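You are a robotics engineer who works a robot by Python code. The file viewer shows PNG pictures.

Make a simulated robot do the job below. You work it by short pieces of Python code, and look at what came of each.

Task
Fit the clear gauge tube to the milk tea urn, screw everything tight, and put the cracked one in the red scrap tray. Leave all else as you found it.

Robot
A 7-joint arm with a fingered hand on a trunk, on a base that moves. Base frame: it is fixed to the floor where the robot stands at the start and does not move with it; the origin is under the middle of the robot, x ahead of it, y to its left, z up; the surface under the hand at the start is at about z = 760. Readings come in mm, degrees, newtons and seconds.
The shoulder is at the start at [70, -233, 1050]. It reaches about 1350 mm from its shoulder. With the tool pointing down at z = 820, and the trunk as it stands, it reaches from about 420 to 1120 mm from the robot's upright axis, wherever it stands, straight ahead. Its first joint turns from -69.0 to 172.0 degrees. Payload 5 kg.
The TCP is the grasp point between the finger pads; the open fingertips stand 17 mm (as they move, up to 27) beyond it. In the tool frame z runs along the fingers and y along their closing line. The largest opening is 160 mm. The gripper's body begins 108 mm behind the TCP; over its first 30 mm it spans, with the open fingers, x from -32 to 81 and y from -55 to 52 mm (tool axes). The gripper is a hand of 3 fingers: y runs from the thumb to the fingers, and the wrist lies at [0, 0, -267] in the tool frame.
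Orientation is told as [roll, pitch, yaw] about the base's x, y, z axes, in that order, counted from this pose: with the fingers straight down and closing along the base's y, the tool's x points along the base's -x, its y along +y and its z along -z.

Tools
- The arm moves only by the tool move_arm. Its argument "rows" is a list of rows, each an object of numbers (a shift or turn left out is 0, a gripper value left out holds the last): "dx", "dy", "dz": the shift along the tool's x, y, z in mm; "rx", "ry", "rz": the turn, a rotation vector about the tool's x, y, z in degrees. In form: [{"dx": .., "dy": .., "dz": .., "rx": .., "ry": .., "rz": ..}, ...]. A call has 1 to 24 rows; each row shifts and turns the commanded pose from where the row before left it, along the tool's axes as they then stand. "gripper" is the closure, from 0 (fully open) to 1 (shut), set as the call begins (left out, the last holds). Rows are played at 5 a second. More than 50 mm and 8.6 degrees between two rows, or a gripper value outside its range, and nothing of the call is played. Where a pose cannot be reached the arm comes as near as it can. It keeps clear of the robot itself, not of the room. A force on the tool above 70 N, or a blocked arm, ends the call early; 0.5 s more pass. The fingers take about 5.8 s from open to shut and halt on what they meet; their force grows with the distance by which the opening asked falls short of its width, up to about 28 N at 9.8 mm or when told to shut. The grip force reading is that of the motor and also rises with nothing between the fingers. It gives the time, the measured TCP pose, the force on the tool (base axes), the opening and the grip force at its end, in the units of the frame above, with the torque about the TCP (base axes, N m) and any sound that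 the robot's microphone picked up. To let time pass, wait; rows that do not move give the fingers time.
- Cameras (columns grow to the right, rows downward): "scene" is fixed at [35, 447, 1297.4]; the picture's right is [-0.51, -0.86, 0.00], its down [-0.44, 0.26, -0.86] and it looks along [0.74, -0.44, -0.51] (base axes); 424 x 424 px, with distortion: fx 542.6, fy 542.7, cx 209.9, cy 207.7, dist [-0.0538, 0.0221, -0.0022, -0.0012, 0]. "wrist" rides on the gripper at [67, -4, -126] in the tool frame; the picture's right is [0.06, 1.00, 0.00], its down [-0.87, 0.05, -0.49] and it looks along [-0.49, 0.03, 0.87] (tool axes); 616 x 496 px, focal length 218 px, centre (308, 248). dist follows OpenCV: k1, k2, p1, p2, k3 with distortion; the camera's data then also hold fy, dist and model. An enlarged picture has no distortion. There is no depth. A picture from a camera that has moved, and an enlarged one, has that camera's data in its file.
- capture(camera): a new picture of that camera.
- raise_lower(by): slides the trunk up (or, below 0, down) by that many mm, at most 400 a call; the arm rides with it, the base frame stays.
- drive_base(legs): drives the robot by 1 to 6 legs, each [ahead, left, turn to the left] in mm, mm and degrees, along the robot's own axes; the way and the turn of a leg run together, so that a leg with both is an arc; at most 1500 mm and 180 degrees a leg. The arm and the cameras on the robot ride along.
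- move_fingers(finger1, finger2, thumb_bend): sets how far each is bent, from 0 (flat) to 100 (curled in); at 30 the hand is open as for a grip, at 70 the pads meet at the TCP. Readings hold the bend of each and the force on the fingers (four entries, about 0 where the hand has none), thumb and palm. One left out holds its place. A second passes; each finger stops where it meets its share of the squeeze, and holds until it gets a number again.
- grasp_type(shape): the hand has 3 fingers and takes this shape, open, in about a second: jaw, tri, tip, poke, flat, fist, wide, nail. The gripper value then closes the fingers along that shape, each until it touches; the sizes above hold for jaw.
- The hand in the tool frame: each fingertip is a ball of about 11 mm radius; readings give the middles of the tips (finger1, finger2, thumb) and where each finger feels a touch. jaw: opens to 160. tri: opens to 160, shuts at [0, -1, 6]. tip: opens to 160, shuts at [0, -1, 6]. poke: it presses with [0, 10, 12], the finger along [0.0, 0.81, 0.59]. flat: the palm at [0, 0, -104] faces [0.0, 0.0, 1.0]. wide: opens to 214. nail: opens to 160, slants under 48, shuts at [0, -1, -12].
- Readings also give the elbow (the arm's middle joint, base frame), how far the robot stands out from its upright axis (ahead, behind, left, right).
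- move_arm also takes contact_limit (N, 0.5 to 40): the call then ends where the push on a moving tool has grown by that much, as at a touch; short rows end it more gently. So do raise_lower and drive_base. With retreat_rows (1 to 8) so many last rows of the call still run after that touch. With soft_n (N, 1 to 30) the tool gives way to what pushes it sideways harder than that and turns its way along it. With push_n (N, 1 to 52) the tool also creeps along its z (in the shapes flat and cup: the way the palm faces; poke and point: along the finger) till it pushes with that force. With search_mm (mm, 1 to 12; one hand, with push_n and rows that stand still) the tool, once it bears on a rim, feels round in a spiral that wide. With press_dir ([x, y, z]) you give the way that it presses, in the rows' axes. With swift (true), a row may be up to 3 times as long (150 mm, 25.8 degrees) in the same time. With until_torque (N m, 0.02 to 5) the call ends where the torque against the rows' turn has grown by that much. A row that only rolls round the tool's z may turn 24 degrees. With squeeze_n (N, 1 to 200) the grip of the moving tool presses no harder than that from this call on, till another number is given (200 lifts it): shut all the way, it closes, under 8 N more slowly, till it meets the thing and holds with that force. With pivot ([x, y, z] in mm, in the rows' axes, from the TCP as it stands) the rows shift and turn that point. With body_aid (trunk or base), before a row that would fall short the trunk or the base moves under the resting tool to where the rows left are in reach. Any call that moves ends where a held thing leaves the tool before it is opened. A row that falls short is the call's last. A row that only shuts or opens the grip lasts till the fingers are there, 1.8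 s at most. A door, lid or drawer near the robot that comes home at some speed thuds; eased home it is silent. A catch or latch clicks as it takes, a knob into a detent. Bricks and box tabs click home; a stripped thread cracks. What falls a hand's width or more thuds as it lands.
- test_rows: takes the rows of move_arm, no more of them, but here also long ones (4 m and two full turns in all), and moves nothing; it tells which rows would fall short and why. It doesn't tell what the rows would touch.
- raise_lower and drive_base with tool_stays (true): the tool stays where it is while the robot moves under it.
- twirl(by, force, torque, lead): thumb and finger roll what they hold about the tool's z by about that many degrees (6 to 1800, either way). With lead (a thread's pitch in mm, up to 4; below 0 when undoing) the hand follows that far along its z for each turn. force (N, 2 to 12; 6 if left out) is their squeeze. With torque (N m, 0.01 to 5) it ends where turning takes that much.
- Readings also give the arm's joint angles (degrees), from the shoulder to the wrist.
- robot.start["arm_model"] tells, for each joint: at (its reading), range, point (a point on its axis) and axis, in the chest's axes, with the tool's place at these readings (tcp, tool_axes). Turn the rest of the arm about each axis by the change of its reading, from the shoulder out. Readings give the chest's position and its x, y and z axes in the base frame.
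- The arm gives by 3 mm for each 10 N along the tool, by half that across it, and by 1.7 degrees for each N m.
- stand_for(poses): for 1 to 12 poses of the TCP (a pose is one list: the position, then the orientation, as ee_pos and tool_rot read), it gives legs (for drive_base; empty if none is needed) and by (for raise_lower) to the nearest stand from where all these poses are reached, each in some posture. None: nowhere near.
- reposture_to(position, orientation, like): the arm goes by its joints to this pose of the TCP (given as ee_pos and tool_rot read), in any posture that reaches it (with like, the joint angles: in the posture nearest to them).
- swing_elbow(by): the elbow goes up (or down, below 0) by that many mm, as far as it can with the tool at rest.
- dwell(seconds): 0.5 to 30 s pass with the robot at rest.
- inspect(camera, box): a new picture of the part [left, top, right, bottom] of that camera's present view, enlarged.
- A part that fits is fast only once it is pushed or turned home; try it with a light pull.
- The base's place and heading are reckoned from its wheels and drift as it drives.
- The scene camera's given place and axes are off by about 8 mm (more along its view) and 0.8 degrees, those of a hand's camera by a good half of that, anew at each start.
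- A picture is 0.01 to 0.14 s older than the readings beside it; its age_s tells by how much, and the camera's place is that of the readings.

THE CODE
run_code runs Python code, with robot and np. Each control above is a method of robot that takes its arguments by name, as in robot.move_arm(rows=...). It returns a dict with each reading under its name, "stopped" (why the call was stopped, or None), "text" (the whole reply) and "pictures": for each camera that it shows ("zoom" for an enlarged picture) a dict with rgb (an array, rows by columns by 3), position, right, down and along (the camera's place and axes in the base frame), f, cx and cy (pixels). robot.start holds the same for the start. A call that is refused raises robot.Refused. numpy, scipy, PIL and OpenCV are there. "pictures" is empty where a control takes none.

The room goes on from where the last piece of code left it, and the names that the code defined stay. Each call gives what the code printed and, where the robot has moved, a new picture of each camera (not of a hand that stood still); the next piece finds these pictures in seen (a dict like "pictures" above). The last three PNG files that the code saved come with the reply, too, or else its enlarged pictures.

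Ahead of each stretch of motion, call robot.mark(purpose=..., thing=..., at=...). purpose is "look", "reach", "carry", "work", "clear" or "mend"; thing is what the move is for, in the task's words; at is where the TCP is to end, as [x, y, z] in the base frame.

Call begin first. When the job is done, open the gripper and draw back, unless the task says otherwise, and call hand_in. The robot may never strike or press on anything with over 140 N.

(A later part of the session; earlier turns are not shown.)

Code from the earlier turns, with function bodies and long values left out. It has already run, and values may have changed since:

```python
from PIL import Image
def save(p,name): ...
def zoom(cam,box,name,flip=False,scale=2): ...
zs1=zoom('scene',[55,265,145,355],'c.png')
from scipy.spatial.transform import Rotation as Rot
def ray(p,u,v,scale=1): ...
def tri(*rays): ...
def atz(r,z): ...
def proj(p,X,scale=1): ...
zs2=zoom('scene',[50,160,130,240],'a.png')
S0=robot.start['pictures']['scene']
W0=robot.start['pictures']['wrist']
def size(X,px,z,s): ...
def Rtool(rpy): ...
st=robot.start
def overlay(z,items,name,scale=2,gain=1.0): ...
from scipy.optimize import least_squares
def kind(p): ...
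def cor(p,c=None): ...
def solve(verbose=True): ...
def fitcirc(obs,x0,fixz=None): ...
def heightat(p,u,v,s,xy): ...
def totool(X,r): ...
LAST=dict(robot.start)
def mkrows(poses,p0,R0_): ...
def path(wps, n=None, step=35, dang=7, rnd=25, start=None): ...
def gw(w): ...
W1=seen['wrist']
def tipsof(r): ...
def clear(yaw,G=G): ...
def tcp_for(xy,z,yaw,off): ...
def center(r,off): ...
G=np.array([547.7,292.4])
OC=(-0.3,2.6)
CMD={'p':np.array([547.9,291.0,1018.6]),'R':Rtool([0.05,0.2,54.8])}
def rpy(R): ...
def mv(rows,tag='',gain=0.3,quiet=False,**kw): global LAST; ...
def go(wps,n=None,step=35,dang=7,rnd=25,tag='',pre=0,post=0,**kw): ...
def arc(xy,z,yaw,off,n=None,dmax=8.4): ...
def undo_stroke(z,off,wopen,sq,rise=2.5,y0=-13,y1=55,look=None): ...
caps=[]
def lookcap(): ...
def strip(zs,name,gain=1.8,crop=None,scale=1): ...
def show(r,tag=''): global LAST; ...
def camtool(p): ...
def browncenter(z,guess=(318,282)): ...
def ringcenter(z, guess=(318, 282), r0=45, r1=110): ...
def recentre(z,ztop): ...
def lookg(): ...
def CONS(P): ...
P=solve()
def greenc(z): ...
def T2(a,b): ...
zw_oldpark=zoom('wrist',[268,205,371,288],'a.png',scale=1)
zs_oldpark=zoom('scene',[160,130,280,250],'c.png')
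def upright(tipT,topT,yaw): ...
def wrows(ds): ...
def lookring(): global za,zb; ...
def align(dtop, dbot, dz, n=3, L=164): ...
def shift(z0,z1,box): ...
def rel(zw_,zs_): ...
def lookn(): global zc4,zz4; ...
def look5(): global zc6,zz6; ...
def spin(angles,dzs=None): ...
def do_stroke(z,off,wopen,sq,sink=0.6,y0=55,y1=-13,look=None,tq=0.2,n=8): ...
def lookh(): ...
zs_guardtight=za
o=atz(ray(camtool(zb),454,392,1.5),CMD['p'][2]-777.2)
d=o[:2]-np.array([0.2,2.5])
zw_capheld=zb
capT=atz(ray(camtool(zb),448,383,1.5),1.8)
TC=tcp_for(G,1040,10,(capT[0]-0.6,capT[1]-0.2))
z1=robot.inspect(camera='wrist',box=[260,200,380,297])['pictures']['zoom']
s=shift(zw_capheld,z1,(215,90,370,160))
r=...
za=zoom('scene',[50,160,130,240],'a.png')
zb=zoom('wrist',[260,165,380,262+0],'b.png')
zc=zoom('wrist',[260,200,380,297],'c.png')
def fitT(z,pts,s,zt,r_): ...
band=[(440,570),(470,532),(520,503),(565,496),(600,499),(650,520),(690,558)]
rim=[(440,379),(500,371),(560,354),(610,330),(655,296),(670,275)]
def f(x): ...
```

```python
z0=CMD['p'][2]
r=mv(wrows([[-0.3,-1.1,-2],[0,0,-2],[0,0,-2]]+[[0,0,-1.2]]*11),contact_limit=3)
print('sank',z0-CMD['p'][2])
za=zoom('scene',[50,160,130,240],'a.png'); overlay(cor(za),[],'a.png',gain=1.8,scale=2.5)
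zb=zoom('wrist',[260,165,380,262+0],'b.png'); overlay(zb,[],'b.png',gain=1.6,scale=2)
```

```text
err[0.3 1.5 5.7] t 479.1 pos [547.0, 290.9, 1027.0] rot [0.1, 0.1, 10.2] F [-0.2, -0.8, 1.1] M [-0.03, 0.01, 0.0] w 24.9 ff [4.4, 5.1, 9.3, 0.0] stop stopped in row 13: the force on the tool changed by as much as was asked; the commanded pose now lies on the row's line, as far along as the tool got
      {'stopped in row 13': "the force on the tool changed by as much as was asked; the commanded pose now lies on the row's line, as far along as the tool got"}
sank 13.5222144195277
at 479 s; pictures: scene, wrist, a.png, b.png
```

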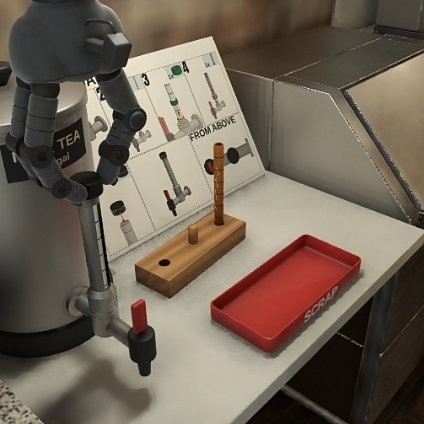

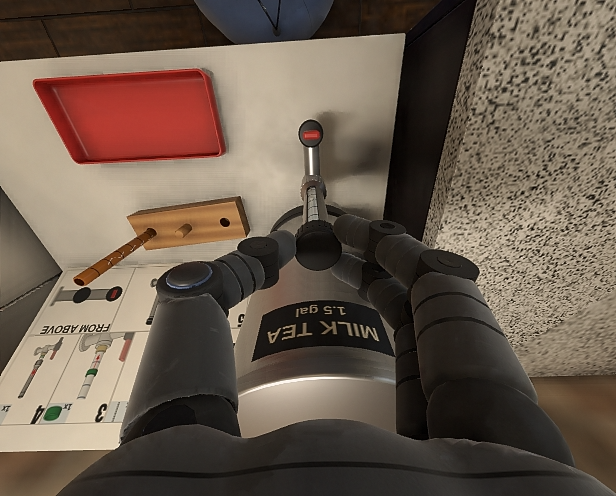

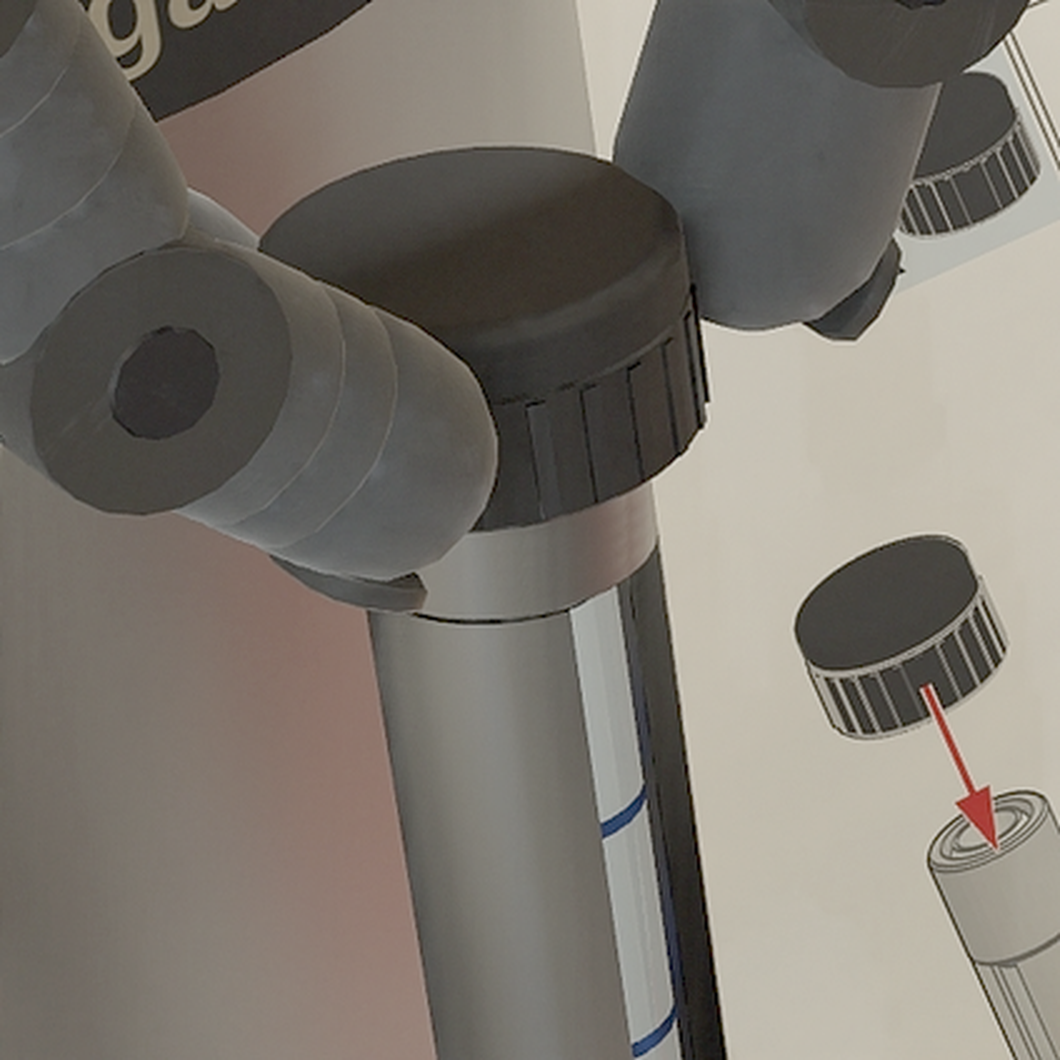

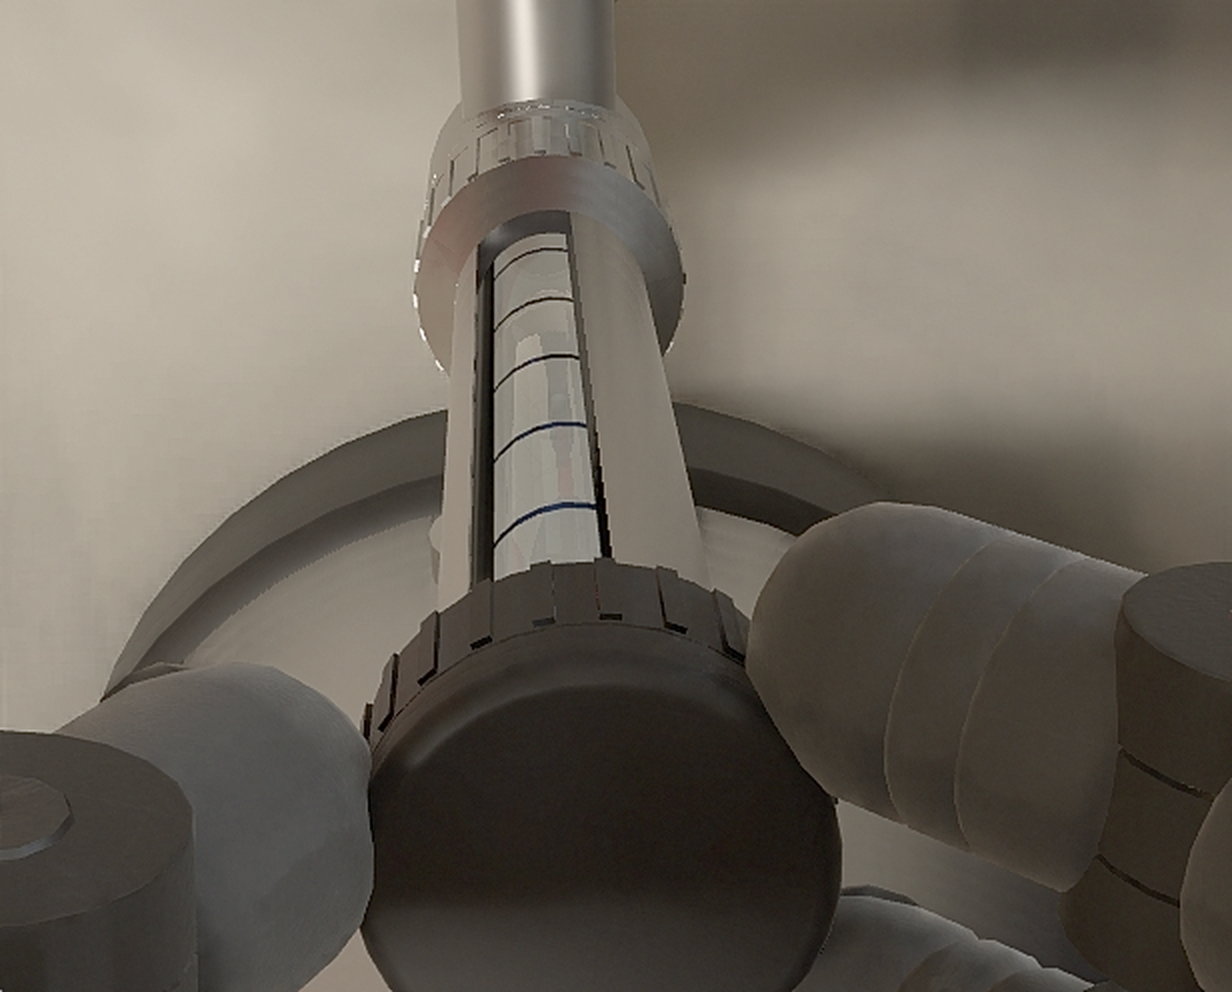

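```python
robot.mark(purpose='work',thing='gauge cap (screw on)',at=[547,290,1017])
r=mv(spin([-4,-5,-5,-5,-4]),pivot=[-0.6,2.4,5],push_n=3,until_torque=0.2)
nc=0; caps2=[]
def lookc2(): caps2.append((nc,robot.inspect(camera='scene',box=[50,160,130,240])['pictures']['zoom']))
lookc2()
if not r['stopped']:
  for i in range(3):
    r=do_stroke(1021.2-0.28*nc,OC,37,14,sink=0.8,tq=0.15); nc+=1; lookc2()
    if r['stopped'] or np.hypot(*r['wrist_force'][:2])>8: break
strip([caps[-1][1]]+[c[1] for c in caps2[-4:]],'a.png',crop=(130,40,300,300),scale=2)
```

```text
err[-1.  -1.  -2.4] t 480.5 pos [544.9, 290.4, 1025.2] rot [0.2, -0.2, -13.0] F [-1.1, 0.8, 3.1] M [0.01, -0.02, 0.05] w 25.0 ff [5.0, 4.5, 9.4, 0.0] stop None
back err[-0.6 -0.   0.7] t 483.5 pos [549.2, 290.5, 1022.0] rot [0.2, 0.4, 55.2] F [1.0, -0.9, 0.5] M [0.01, 0.0, -0.06] w 36.2 ff [0.0, 0.0, 0.0, 0.0] stop None
turn err[ 1.   0.6 -0.5] t 486.4 pos [547.2, 290.6, 1020.4] rot [0.1, -0.2, -12.8] F [-2.9, 0.8, 1.0] M [0.05, 0.03, 0.01] w 25.0 ff [7.3, 5.7, 12.7, 0.0] stop None
back err[1.3 0.3 1.3] t 489.7 pos [550.9, 290.8, 1022.0] rot [-0.1, 0.3, 55.2] F [-0.2, -1.1, -0.7] M [-0.02, 0.0, 0.01] w 36.3 ff [0.1, 0.0, 0.1, 0.0] stop None
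turn err[ 0.5 -0.4  0.5] t 492.6 pos [547.9, 289.4, 1020.9] rot [0.0, 0.0, -13.0] F [2.0, -1.7, -0.2] M [-0.02, -0.02, 0.04] w 24.7 ff [5.3, 5.9, 13.0, 0.0] stop None
back err[0.4 1.5 1.3] t 495.7 pos [550.1, 292.0, 1022.0] rot [0.2, 0.3, 55.0] F [0.3, -0.8, 0.2] M [0.01, 0.03, -0.03] w 36.5 ff [0.0, 0.0, 0.0, 0.0] stop None
turn err[ 0.9 -0.2  0.4] t 498.6 pos [547.6, 290.0, 1020.8] rot [0.1, -0.1, -13.1] F [-1.5, -0.7, 0.9] M [0.02, 0.01, -0.01] w 24.6 ff [6.8, 5.8, 12.9, 0.0] stop None
at 499 s; pictures: scene, wrist, a.png
```

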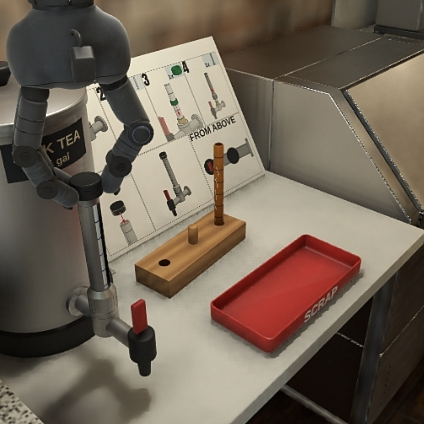

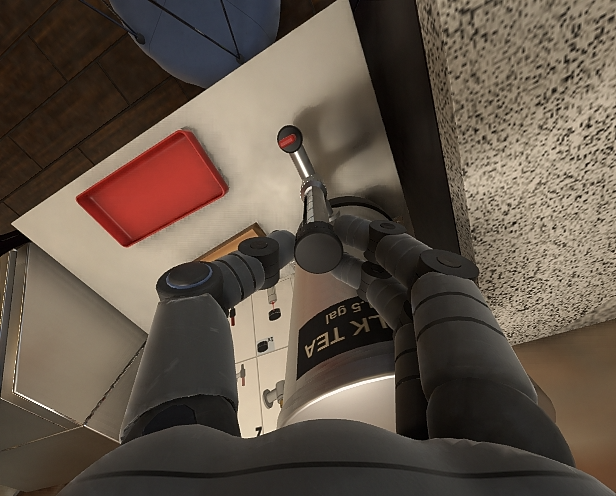

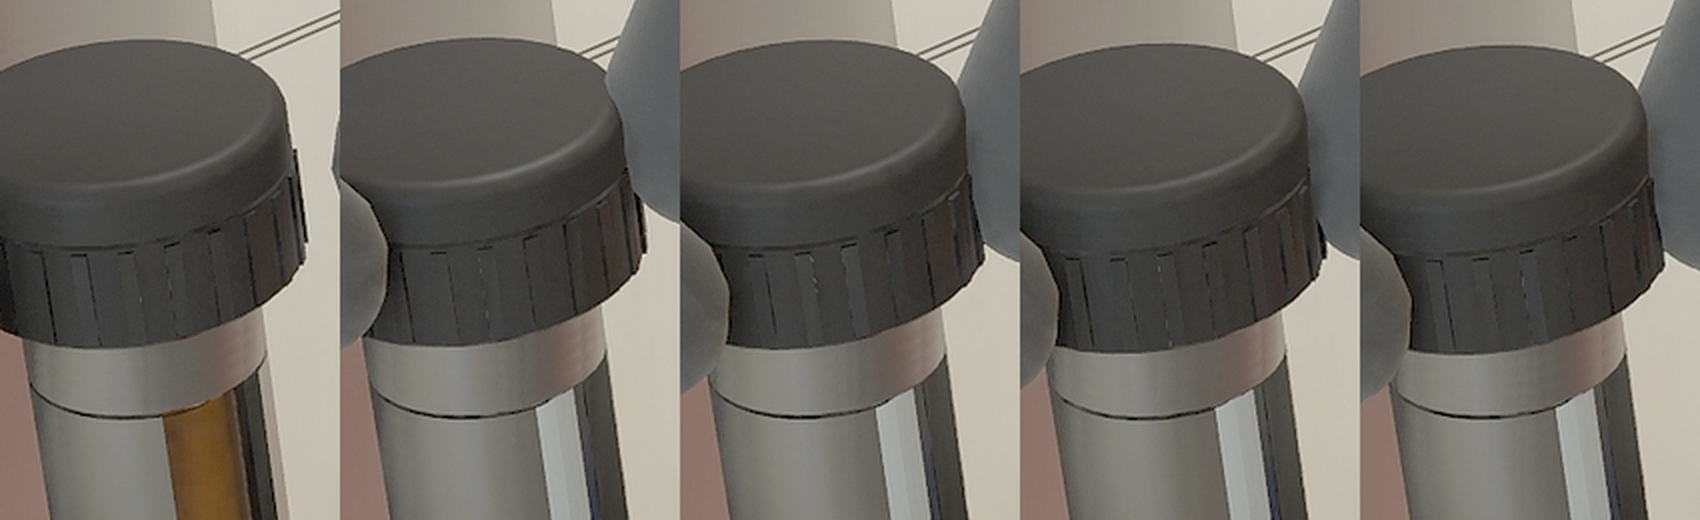

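```python
for i in range(14):
    r=do_stroke(1021.2-0.28*nc,OC,37,14 if nc<15 else 28,sink=0.6,tq=0.15,n=8 if nc<15 else 16); nc+=1; lookc2()
    if r['stopped'] or np.hypot(*r['wrist_force'][:2])>8 or r['moment'][2]>0.13: break
print(nc)
strip([c[1] for c in caps2[-4:]]+[zs2],'a.png',crop=(130,40,300,300),scale=2)
```

```text
back err[ 1.  -0.5  0.2] t 501.9 pos [550.7, 290.1, 1020.5] rot [0.0, 0.0, 55.4] F [0.2, -0.6, -0.1] M [0.02, 0.01, -0.02] w 36.1 ff [0.0, 0.0, 0.0, 0.0] stop None
turn err[-0.1  0.5 -1.3] t 504.8 pos [546.8, 290.3, 1018.5] rot [0.1, 0.0, -13.1] F [-1.4, -0.1, 0.0] M [0.05, 0.01, 0.01] w 24.5 ff [7.1, 6.4, 13.0, 0.0] stop None
back err[-0.1 -0.2 -0.8] t 508.1 pos [549.4, 290.4, 1019.2] rot [0.2, 0.0, 54.9] F [-0.9, -0.2, -0.3] M [-0.04, -0.02, 0.02] w 35.4 ff [0.1, 0.0, 0.0, 0.0] stop None
turn err[ 0.4  0.8 -1.9] t 510.9 pos [546.8, 290.7, 1017.8] rot [0.5, 0.1, -13.0] F [-2.3, 0.3, 1.5] M [0.0, -0.01, 0.0] w 23.2 ff [6.6, 6.6, 13.0, 0.0] stop None
back err[-1.  -0.2 -0.6] t 514.2 pos [548.6, 290.4, 1019.2] rot [0.2, -0.2, 55.1] F [-0.1, -0.6, 0.1] M [0.03, 0.03, 0.01] w 36.0 ff [0.0, 0.0, 0.0, 0.0] stop None
turn err[-0.7  0.4 -2.5] t 517.1 pos [546.2, 290.2, 1016.5] rot [0.3, 0.0, -13.1] F [2.4, -0.7, -0.3] M [0.02, -0.04, 0.0] w 24.7 ff [5.9, 6.6, 11.9, 0.0] stop None
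back err[-0.5  0.4 -0.6] t 520.2 pos [549.1, 291.1, 1019.1] rot [0.0, 0.2, 54.9] F [-0.4, 0.2, 0.6] M [0.0, 0.0, 0.01] w 37.1 ff [0.0, 0.0, 0.0, 0.1] stop None
turn err[-1.7 -0.1 -0.2] t 523.1 pos [545.2, 290.0, 1018.8] rot [0.3, 0.0, -13.2] F [1.1, 0.6, 0.7] M [0.06, -0.03, 0.0] w 24.1 ff [7.1, 7.2, 12.7, 0.0] stop None
back err[0.2 2.3 0.5] t 526.4 pos [549.8, 292.9, 1019.6] rot [-0.3, -0.2, 55.1] F [-0.6, -0.1, -0.3] M [0.02, 0.04, 0.02] w 36.4 ff [0.1, 0.0, 0.0, 0.0] stop None
turn err[-1.1 -0.9 -1.1] t 529.4 pos [546.2, 289.6, 1018.3] rot [0.2, -0.1, -13.4] F [2.7, 0.1, 2.1] M [0.06, -0.02, 0.01] w 23.8 ff [6.7, 6.9, 12.2, 0.0] stop None
back err[ 0.1 -0.9 -0.7] t 532.6 pos [549.7, 289.7, 1018.3] rot [0.0, 0.2, 54.9] F [-0.4, -0.5, 0.2] M [0.04, -0.01, 0.0] w 36.2 ff [0.1, 0.1, 0.0, 0.0] stop None
turn err[-0.5  0.9 -0.6] t 535.7 pos [545.9, 290.9, 1017.6] rot [0.2, 0.1, -13.2] F [-3.1, 1.8, 0.2] M [0.01, -0.01, -0.01] w 23.6 ff [6.6, 6.3, 12.0, 0.1] stop None
back err[ 1.3 -0.7  1.5] t 539.0 pos [550.8, 289.9, 1019.8] rot [0.2, -0.3, 55.0] F [-0.9, -0.2, -1.3] M [0.03, 0.01, 0.01] w 36.5 ff [0.0, 0.1, 0.1, 0.0] stop None
turn err[-1.3  1.4 -1.3] t 542.0 pos [545.9, 291.1, 1017.2] rot [0.2, 0.0, -13.3] F [0.1, -0.3, 0.1] M [-0.01, 0.03, 0.01] w 24.7 ff [6.2, 7.3, 13.3, 0.0] stop None
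back err[-1.  -1.8 -0.8] t 545.3 pos [548.6, 288.9, 1017.9] rot [-0.1, 0.1, 54.9] F [-0.5, 0.4, 0.9] M [0.01, 0.04, 0.01] w 36.4 ff [0.0, 0.0, 0.0, 0.0] stop None
turn err[ 0.9  1.1 -0.1] t 548.3 pos [547.2, 290.8, 1017.4] rot [0.2, 0.1, -13.2] F [-2.0, 1.5, -0.3] M [0.03, -0.01, 0.04] w 23.9 ff [6.3, 7.6, 12.8, 0.1] stop None
back err[0.3 1.8 0.5] t 551.5 pos [549.9, 292.5, 1018.6] rot [0.0, 0.1, 55.1] F [-0.4, 0.4, 0.0] M [-0.03, 0.02, 0.01] w 36.4 ff [0.1, 0.0, 0.1, 0.0] stop None
turn err[-0.4  0.2 -1.5] t 554.3 pos [546.5, 290.8, 1017.3] rot [0.1, 0.3, -13.0] F [0.3, 1.5, 3.7] M [0.08, -0.02, 0.01] w 23.8 ff [7.3, 6.9, 12.5, 0.0] stop None
back err[-1.6 -0.3 -1. ] t 557.6 pos [548.1, 290.3, 1016.9] rot [0.0, 0.1, 54.9] F [0.4, -0.1, 0.3] M [0.01, 0.01, 0.02] w 36.3 ff [0.0, 0.0, 0.0, 0.0] stop None
turn err[ 0.4 -0.8 -0.4] t 560.5 pos [546.5, 289.2, 1016.5] rot [0.3, 0.1, -13.3] F [-1.8, 1.2, -0.2] M [0.06, 0.0, 0.0] w 23.8 ff [6.3, 6.1, 11.5, 0.0] stop None
back err[-0.1 -1.   0.6] t 563.7 pos [549.7, 289.6, 1018.3] rot [0.1, 0.5, 55.0] F [0.7, -0.5, 0.6] M [0.01, 0.0, 0.01] w 36.2 ff [0.1, 0.0, 0.0, 0.0] stop None
turn err[-0.2  0.5 -1.9] t 566.7 pos [546.2, 290.3, 1015.5] rot [0.1, -0.1, -13.2] F [-2.8, 0.9, 0.9] M [0.03, 0.01, -0.01] w 24.3 ff [7.1, 6.7, 12.2, 0.0] stop None
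back err[-0.4  0.5 -1.6] t 570.0 pos [549.3, 291.1, 1015.8] rot [0.0, -0.1, 55.2] F [0.1, -0.2, 0.5] M [0.06, 0.05, -0.03] w 35.9 ff [0.1, 0.0, 0.1, 0.1] stop None
turn err[ 0.7 -0.7 -1.8] t 572.9 pos [547.4, 289.5, 1014.4] rot [0.2, -0.1, -13.1] F [-0.3, 1.0, -0.4] M [0.02, 0.01, 0.03] w 24.5 ff [6.4, 7.0, 12.0, 0.0] stop None
back err[-0.1 -0.3 -1.9] t 576.0 pos [549.5, 290.4, 1015.0] rot [-0.1, 0.1, 55.1] F [-0.3, 0.0, -0.3] M [0.01, -0.03, 0.0] w 36.8 ff [0.0, 0.0, 0.0, 0.1] stop None
turn err[0.9 0.6 0.3] t 580.7 pos [547.6, 290.5, 1016.4] rot [0.4, -0.1, 9.9] F [-0.7, -0.1, 0.5] M [0.07, 0.0, 0.16] w 24.0 ff [14.0, 12.1, 25.6, 0.0] stop stopped in row 13: the torque grew by the amount asked; the commanded pose is now the measured one
      {'stopped in row 13': 'the torque grew by the amount asked; the commanded pose is now the measured one'}
16
at 581 s; pictures: scene, wrist, a.png
```

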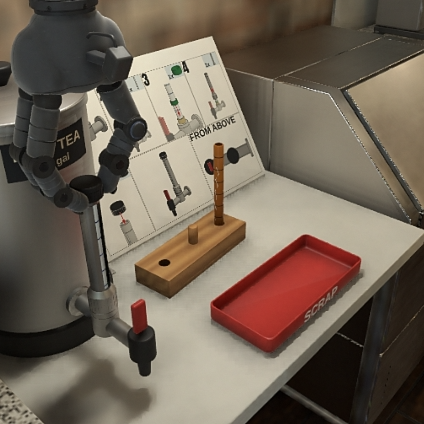

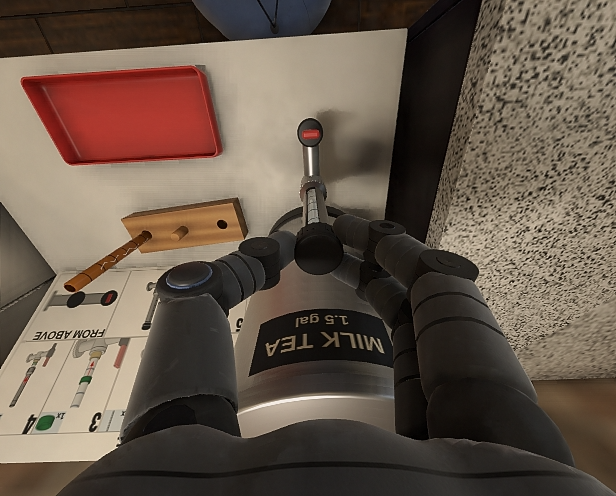

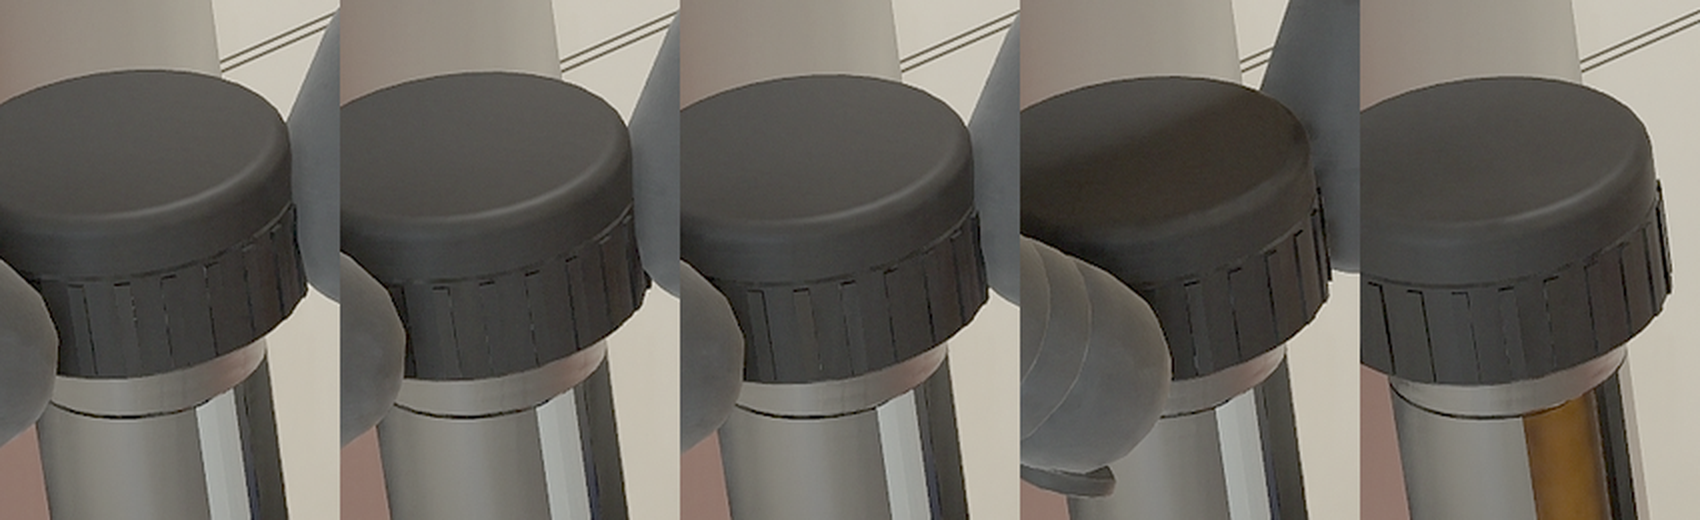

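```python
r=mv([{'rz':1.5}]*14,'tight',pivot=[OC[0],OC[1],0],gain=0,until_torque=0.24); lookc2()
strip([c[1] for c in caps2[-2:]]+[zs2],'a.png',crop=(130,40,300,300),scale=3)
za=zoom('scene',[55,265,145,355],'b.png')
strip([zs_guardtight,za,zs1],'b.png',crop=(100,0,350,300),scale=2,gain=1.4)
```

```text
tight err[ 0.9 -0.  -0. ] t 581.8 pos [547.5, 290.5, 1016.3] rot [0.4, -0.3, 7.0] F [-1.2, -0.8, 0.3] M [-0.01, 0.01, 0.32] w 24.0 ff [15.8, 13.0, 26.5, 0.0] stop stopped in row 4: the torque grew by the amount asked; the commanded pose is now the measured one
      {'stopped in row 4': 'the torque grew by the amount asked; the commanded pose is now the measured one'}
at 582 s; pictures: scene, wrist, a.png, b.png
```

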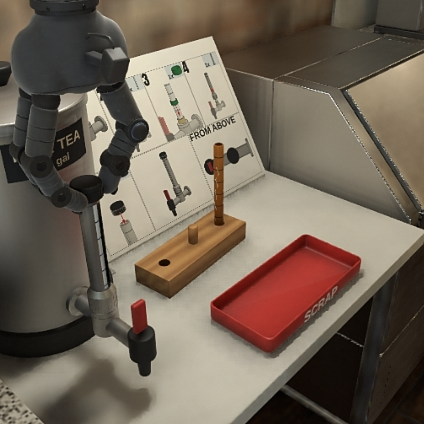

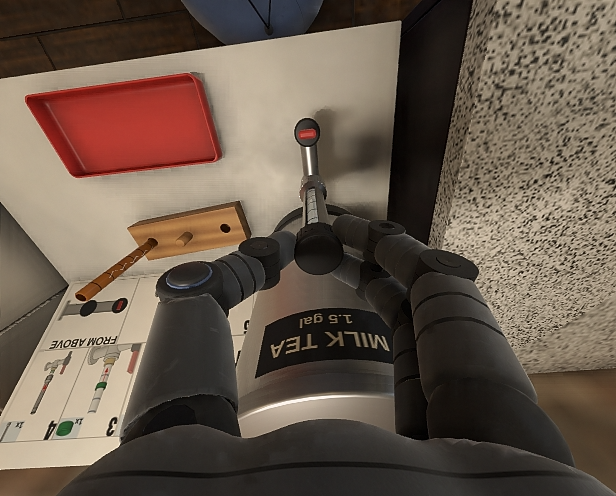

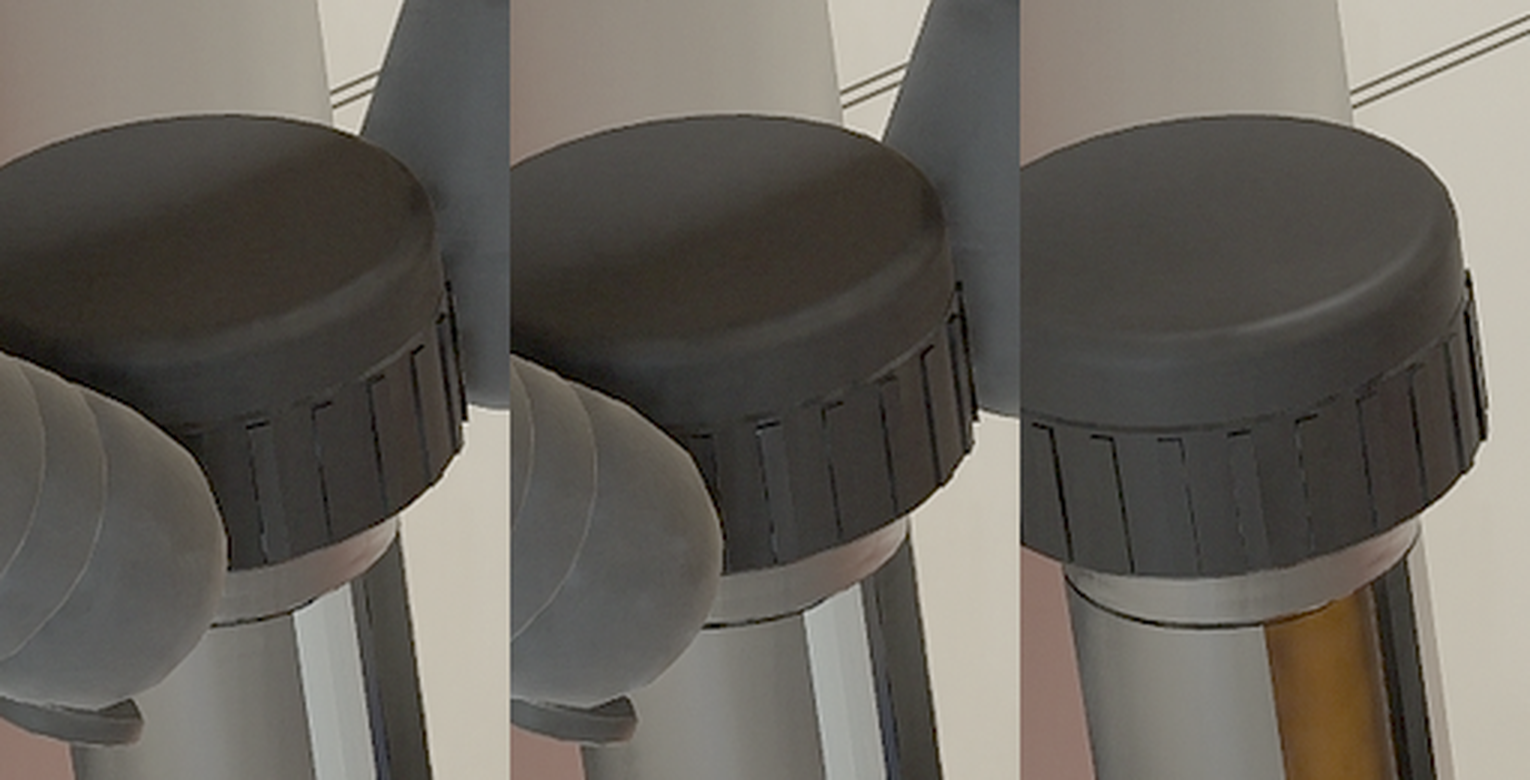

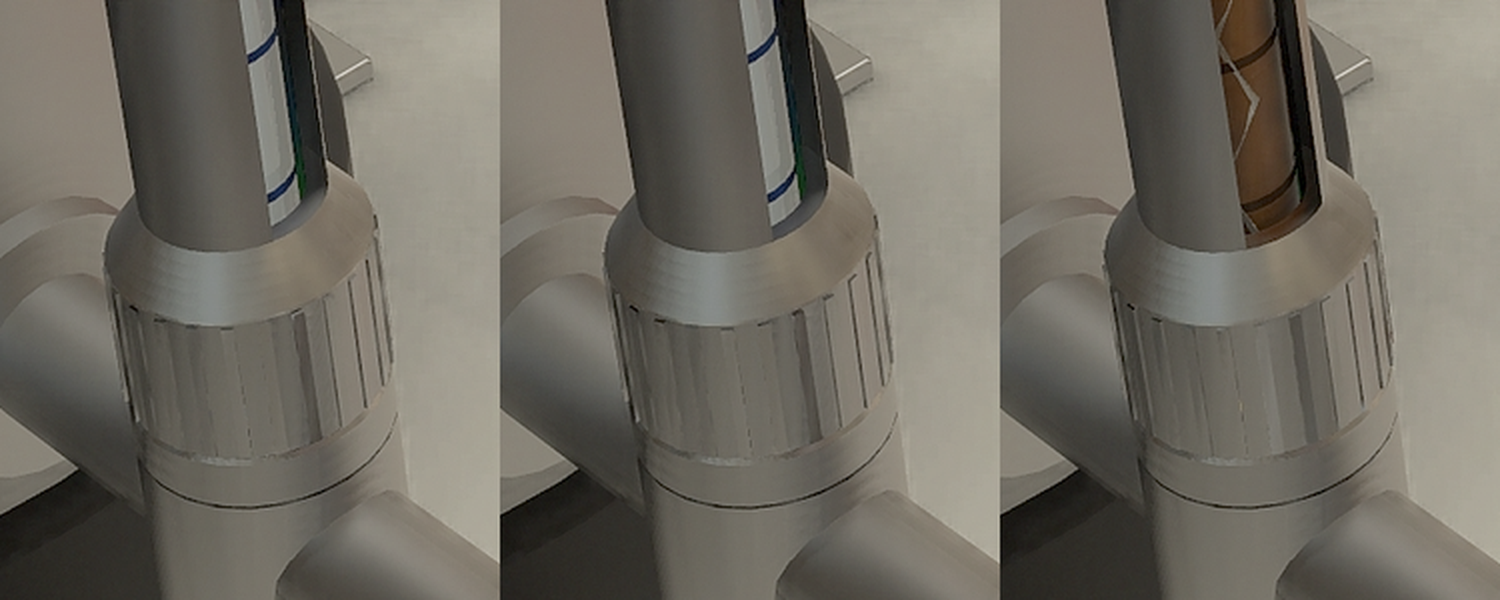

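```python
zt=zoom('wrist',[15,50,235,227],'a.png',scale=2)
print('old tube top',heightat(zs_oldpark,414,100,2,[707.3,26.7]),'base',heightat(zs_oldpark,417,658,2,[707.3,26.7]))
print(atz(ray(cor(zw_oldpark),286,277,1),938.3))
def side(d,pitch=-88): return [0,pitch,d]
start=(CMD['p'],rpy(CMD['R']))
for d in(30,45,60,75,90):
  for pit in(-88,-75):
    R=Rtool(side(d,pit)); Tg=np.array([707.3,27.5,905])-R@[0,0,4.5]
    rows=mkrows([(CMD['p']+[0,0,45],CMD['R']),(np.array([560,120,1040.]),Rtool([0,-35,d*.6])),(Tg-R@[0,0,50],R),(Tg,R),(Tg+[0,0,45],R),(np.array([600,0,950.]),Rtool([0,-40,95])),(np.array([527,14,790.]),Rtool([0,0,107]))],CMD['p'],CMD['R'])
    print(d,pit,robot.test_rows(rows=rows)['text'].split('fingertips')[0])
```

```text
old tube top (np.float64(940.3), 0.6) base (np.float64(793.9), 0.0)
[706.9  24.9 938.3]
30 -88 would fall short: row 3, 4, 5, 6 (row 3: joint 4 at its end (1 is at the shoulder); short by 133.0 mm and 35.0 degrees; another posture of the arm reaches the last pose; with body_aid the robot looks for a place from which the rows are in reach)

30 -75 would fall short: row 3, 4, 5, 6 (row 3: joint 4 at its end (1 is at the shoulder); short by 106.0 mm and 23.0 degrees; another posture of the arm reaches the last pose; with body_aid the robot looks for a place from which the rows are in reach)

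45 -88 would fall short: row 3, 4, 5, 6 (row 3: joint 4 at its end (1 is at the shoulder); short by 143.0 mm and 37.0 degrees; another posture of the arm reaches the last pose; with body_aid the robot looks for a place from which the rows are in reach)

45 -75 would fall short: row 3 (row 3: joint 4 at its end (1 is at the shoulder); short by 104.0 mm and 22.0 degrees; another posture of the arm reaches the last pose; with body_aid the robot looks for a place from which the rows are in reach)

60 -88 every row is in reach

60 -75 every row is in reach

75 -88 every row is in reach

75 -75 every row is in reach

90 -88 every row is in reach

90 -75 every row is in reach
at 582 s; pictures: scene, wrist, a.png
```

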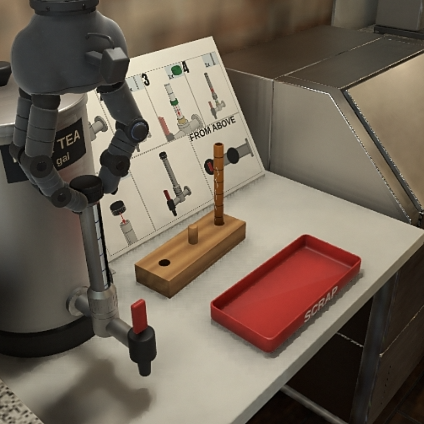

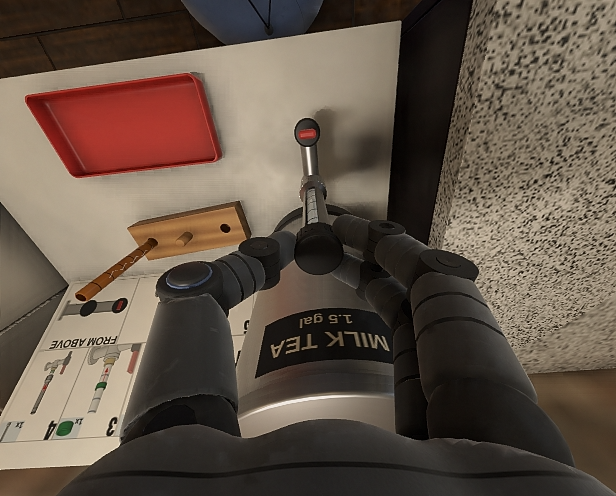

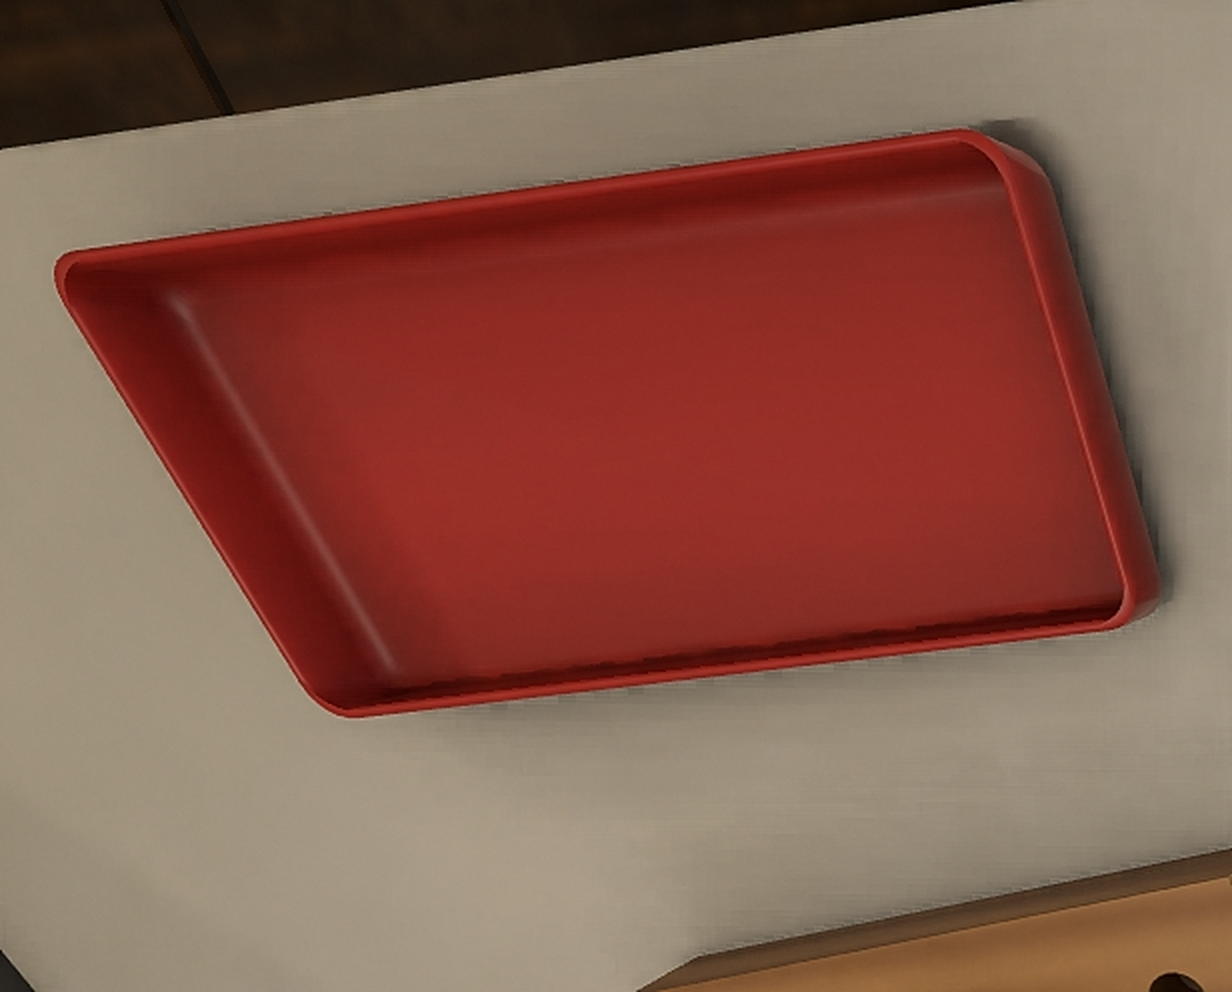

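```python
zs=zoom('scene',[200,225,370,365],'a.png')
cs=[atz(ray(cor(zt),u,v,2),785) for u,v in[(53,262),(992,133),(1132,622),(326,716)]]; print(cs,np.mean(cs,0))
ax_=(cs[1]+cs[2]-cs[0]-cs[3])/2; print(np.linalg.norm(ax_),np.degrees(np.arctan2(ax_[1],ax_[0])),np.linalg.norm(cs[2]-cs[1]),np.linalg.norm(cs[3]-cs[0]))
overlay(cor(zs),[('line',cs+[cs[0]])],'a.png')
print('bin',T2((S0,335,93,1),(W0,78,362,1)),T2((S0,415,208,1),(W0,22,318,1)))
am=st['arm_model']
def fk(q):
    T=np.eye(4); pts=[]
    for a,p_,d in zip(am['axis'],am['point'],np.array(q)-am['at']):
        pts.append((T@np.r_[p_,1])[:3]); R=Rot.from_rotvec(np.radians(d)*np.array(a)/np.linalg.norm(a)).as_matrix(); M=np.eye(4);M[:3,:3]=R;M[:3,3]=p_-R@p_; T=T@M
    C=np.array(LAST['chest axes']).T; o=np.array(LAST['chest position'])
    return o+C@(T@np.r_[am['tcp'],1])[:3], C@T[:3,:3]@np.array(am['tool_axes']).T,[o+C@p_ for p_ in pts]
lo,hi=np.array(am['range']).T
def ik(p,R,q0):
    f=lambda q:np.r_[(lambda a:np.r_[a[0]-p,5*Rot.from_matrix(a[1]@R.T).as_rotvec(degrees=True)])(fk(q)),0.02*(q-q0)]
    return least_squares(f,np.clip(q0,lo+.1,hi-.1),bounds=(lo,hi)).x
for d,pit in((62,-88),(62,-78),(75,-88)):
    q=np.array(LAST['joint angles']); R=Rtool([0,pit,d]); Tg=np.array([707.1,25.5,905])-R@[0,0,4.5]
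    for p_,R_ in[(np.array([600,120,1040.]),Rtool([0,-35,d*.6])),(Tg-R@[0,0,40],R),(Tg,R),(np.array([600,0,950.]),Rtool([0,-40,95])),(np.array([512,62,785.]),Rtool([0,0,107]))]:
        q=ik(p_,R_,q); a=fk(q); print(d,pit,q.round(),np.linalg.norm(a[0]-p_).round(1),'elbow',a[2][3].round(),'j5',a[2][4].round(),'j6',a[2][5].round())
```

```text
[array([ 511.1, -117.4,  785. ]), array([444. , 110.2, 785. ]), array([547.6, 140.1, 785. ]), array([615.4, -88.7, 785. ])] [529.525  11.05  785.   ]
237.95953962806368 106.46631240677323 107.82842853348093 108.1766148481269
bin (array([1087.5, -494.8,  815.6]), [62.0, 62.0]) (array([ -73.7,  811.8, 1543.4]), [123.4, 123.4])
62 -88 [ 137.   23. -100.  129.  -58.    4.   76.] 0.0 elbow [ 439. -420. 1435.] j5 [ 430.   -7. 1331.] j6 [ 478.   28. 1258.]
62 -88 [  91.   62. -112.  132.   16.   -6.  -14.] 0.0 elbow [ 367. -710. 1044.] j5 [ 526. -337.  917.] j6 [ 561. -249.  916.]
62 -88 [  90.   57. -111.  130.   17.   -9.  -13.] 0.0 elbow [ 407. -683. 1042.] j5 [ 549. -303.  914.] j6 [ 580. -214.  914.]
62 -88 [ 128.   46. -116.  126.  -33.   28.    1.] 0.0 elbow [ 408. -612. 1295.] j5 [ 575. -228. 1217.] j6 [ 615. -171. 1154.]
62 -88 [ 129.    9. -120.  129.  -49.   18.    8.] 0.0 elbow [ 515. -293. 1393.] j5 [ 486.   50. 1141.] j6 [ 512.   62. 1052.]
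62 -78 [ 137.   23. -100.  129.  -58.    4.   76.] 0.0 elbow [ 439. -420. 1435.] j5 [ 430.   -7. 1331.] j6 [ 478.   28. 1258.]
62 -78 [  99.   62. -112.  133.    2.   -9.   -4.] 0.0 elbow [ 367. -709. 1088.] j5 [ 534. -331.  988.] j6 [ 564. -243.  970.]
62 -78 [  98.   57. -111.  131.    3.  -11.   -4.] 0.0 elbow [ 408. -682. 1087.] j5 [ 557. -297.  979.] j6 [ 583. -209.  961.]
62 -78 [ 126.   46. -114.  126.  -34.   28.    0.] 0.0 elbow [ 412. -615. 1285.] j5 [ 575. -228. 1218.] j6 [ 615. -171. 1154.]
62 -78 [ 128.   10. -118.  129.  -51.   17.    8.] 0.0 elbow [ 521. -298. 1384.] j5 [ 486.   50. 1142.] j6 [ 512.   62. 1052.]
75 -88 [ 135.   26. -100.  129.  -55.    6.   67.] 0.0 elbow [ 444. -445. 1417.] j5 [ 446.  -29. 1330.] j6 [ 492.   12. 1258.]
75 -88 [  92.   61. -112.  124.   13.   13.  -11.] 0.0 elbow [ 374. -706. 1052.] j5 [ 583. -358.  923.] j6 [ 627. -275.  916.]
75 -88 [  92.   56. -111.  123.   13.   10.  -10.] 0.0 elbow [ 410. -681. 1050.] j5 [ 598. -322.  921.] j6 [ 637. -236.  914.]
75 -88 [ 128.   46. -116.  126.  -33.   28.    1.] 0.0 elbow [ 409. -613. 1293.] j5 [ 575. -228. 1218.] j6 [ 615. -171. 1154.]
75 -88 [ 129.   10. -120.  129.  -50.   18.    8.] 0.0 elbow [ 516. -293. 1392.] j5 [ 486.   50. 1142.] j6 [ 512.   62. 1052.]
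at 582 s; pictures: a.png
```

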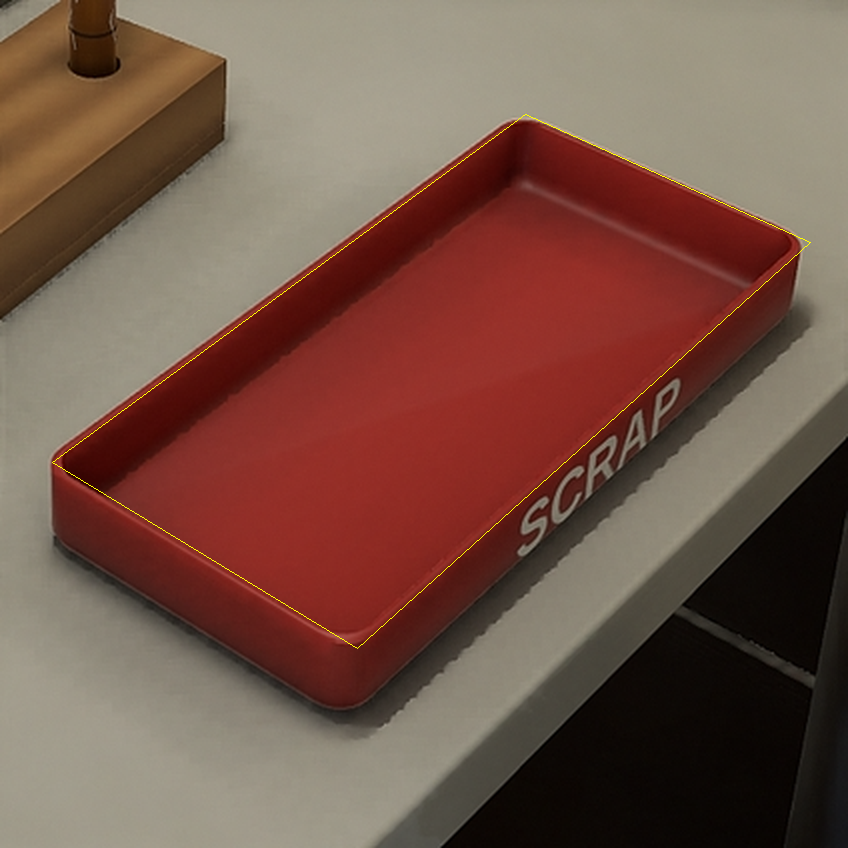

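```python
zsb=zoom('scene',[200,0,424,224+0],'a.png'); overlay(zsb,[],'a.png',gain=1.5)
overlay(W0,[],'b.png',gain=1.3,scale=4); Image.open('b.png').crop((0,500,900,1700)).save('b.png')
overlay(W1,[],'c.png',gain=1.3,scale=4); Image.open('c.png').crop((0,700,900,1900)).save('c.png')
```

```text
at 582 s; pictures: a.png, b.png, c.png
```

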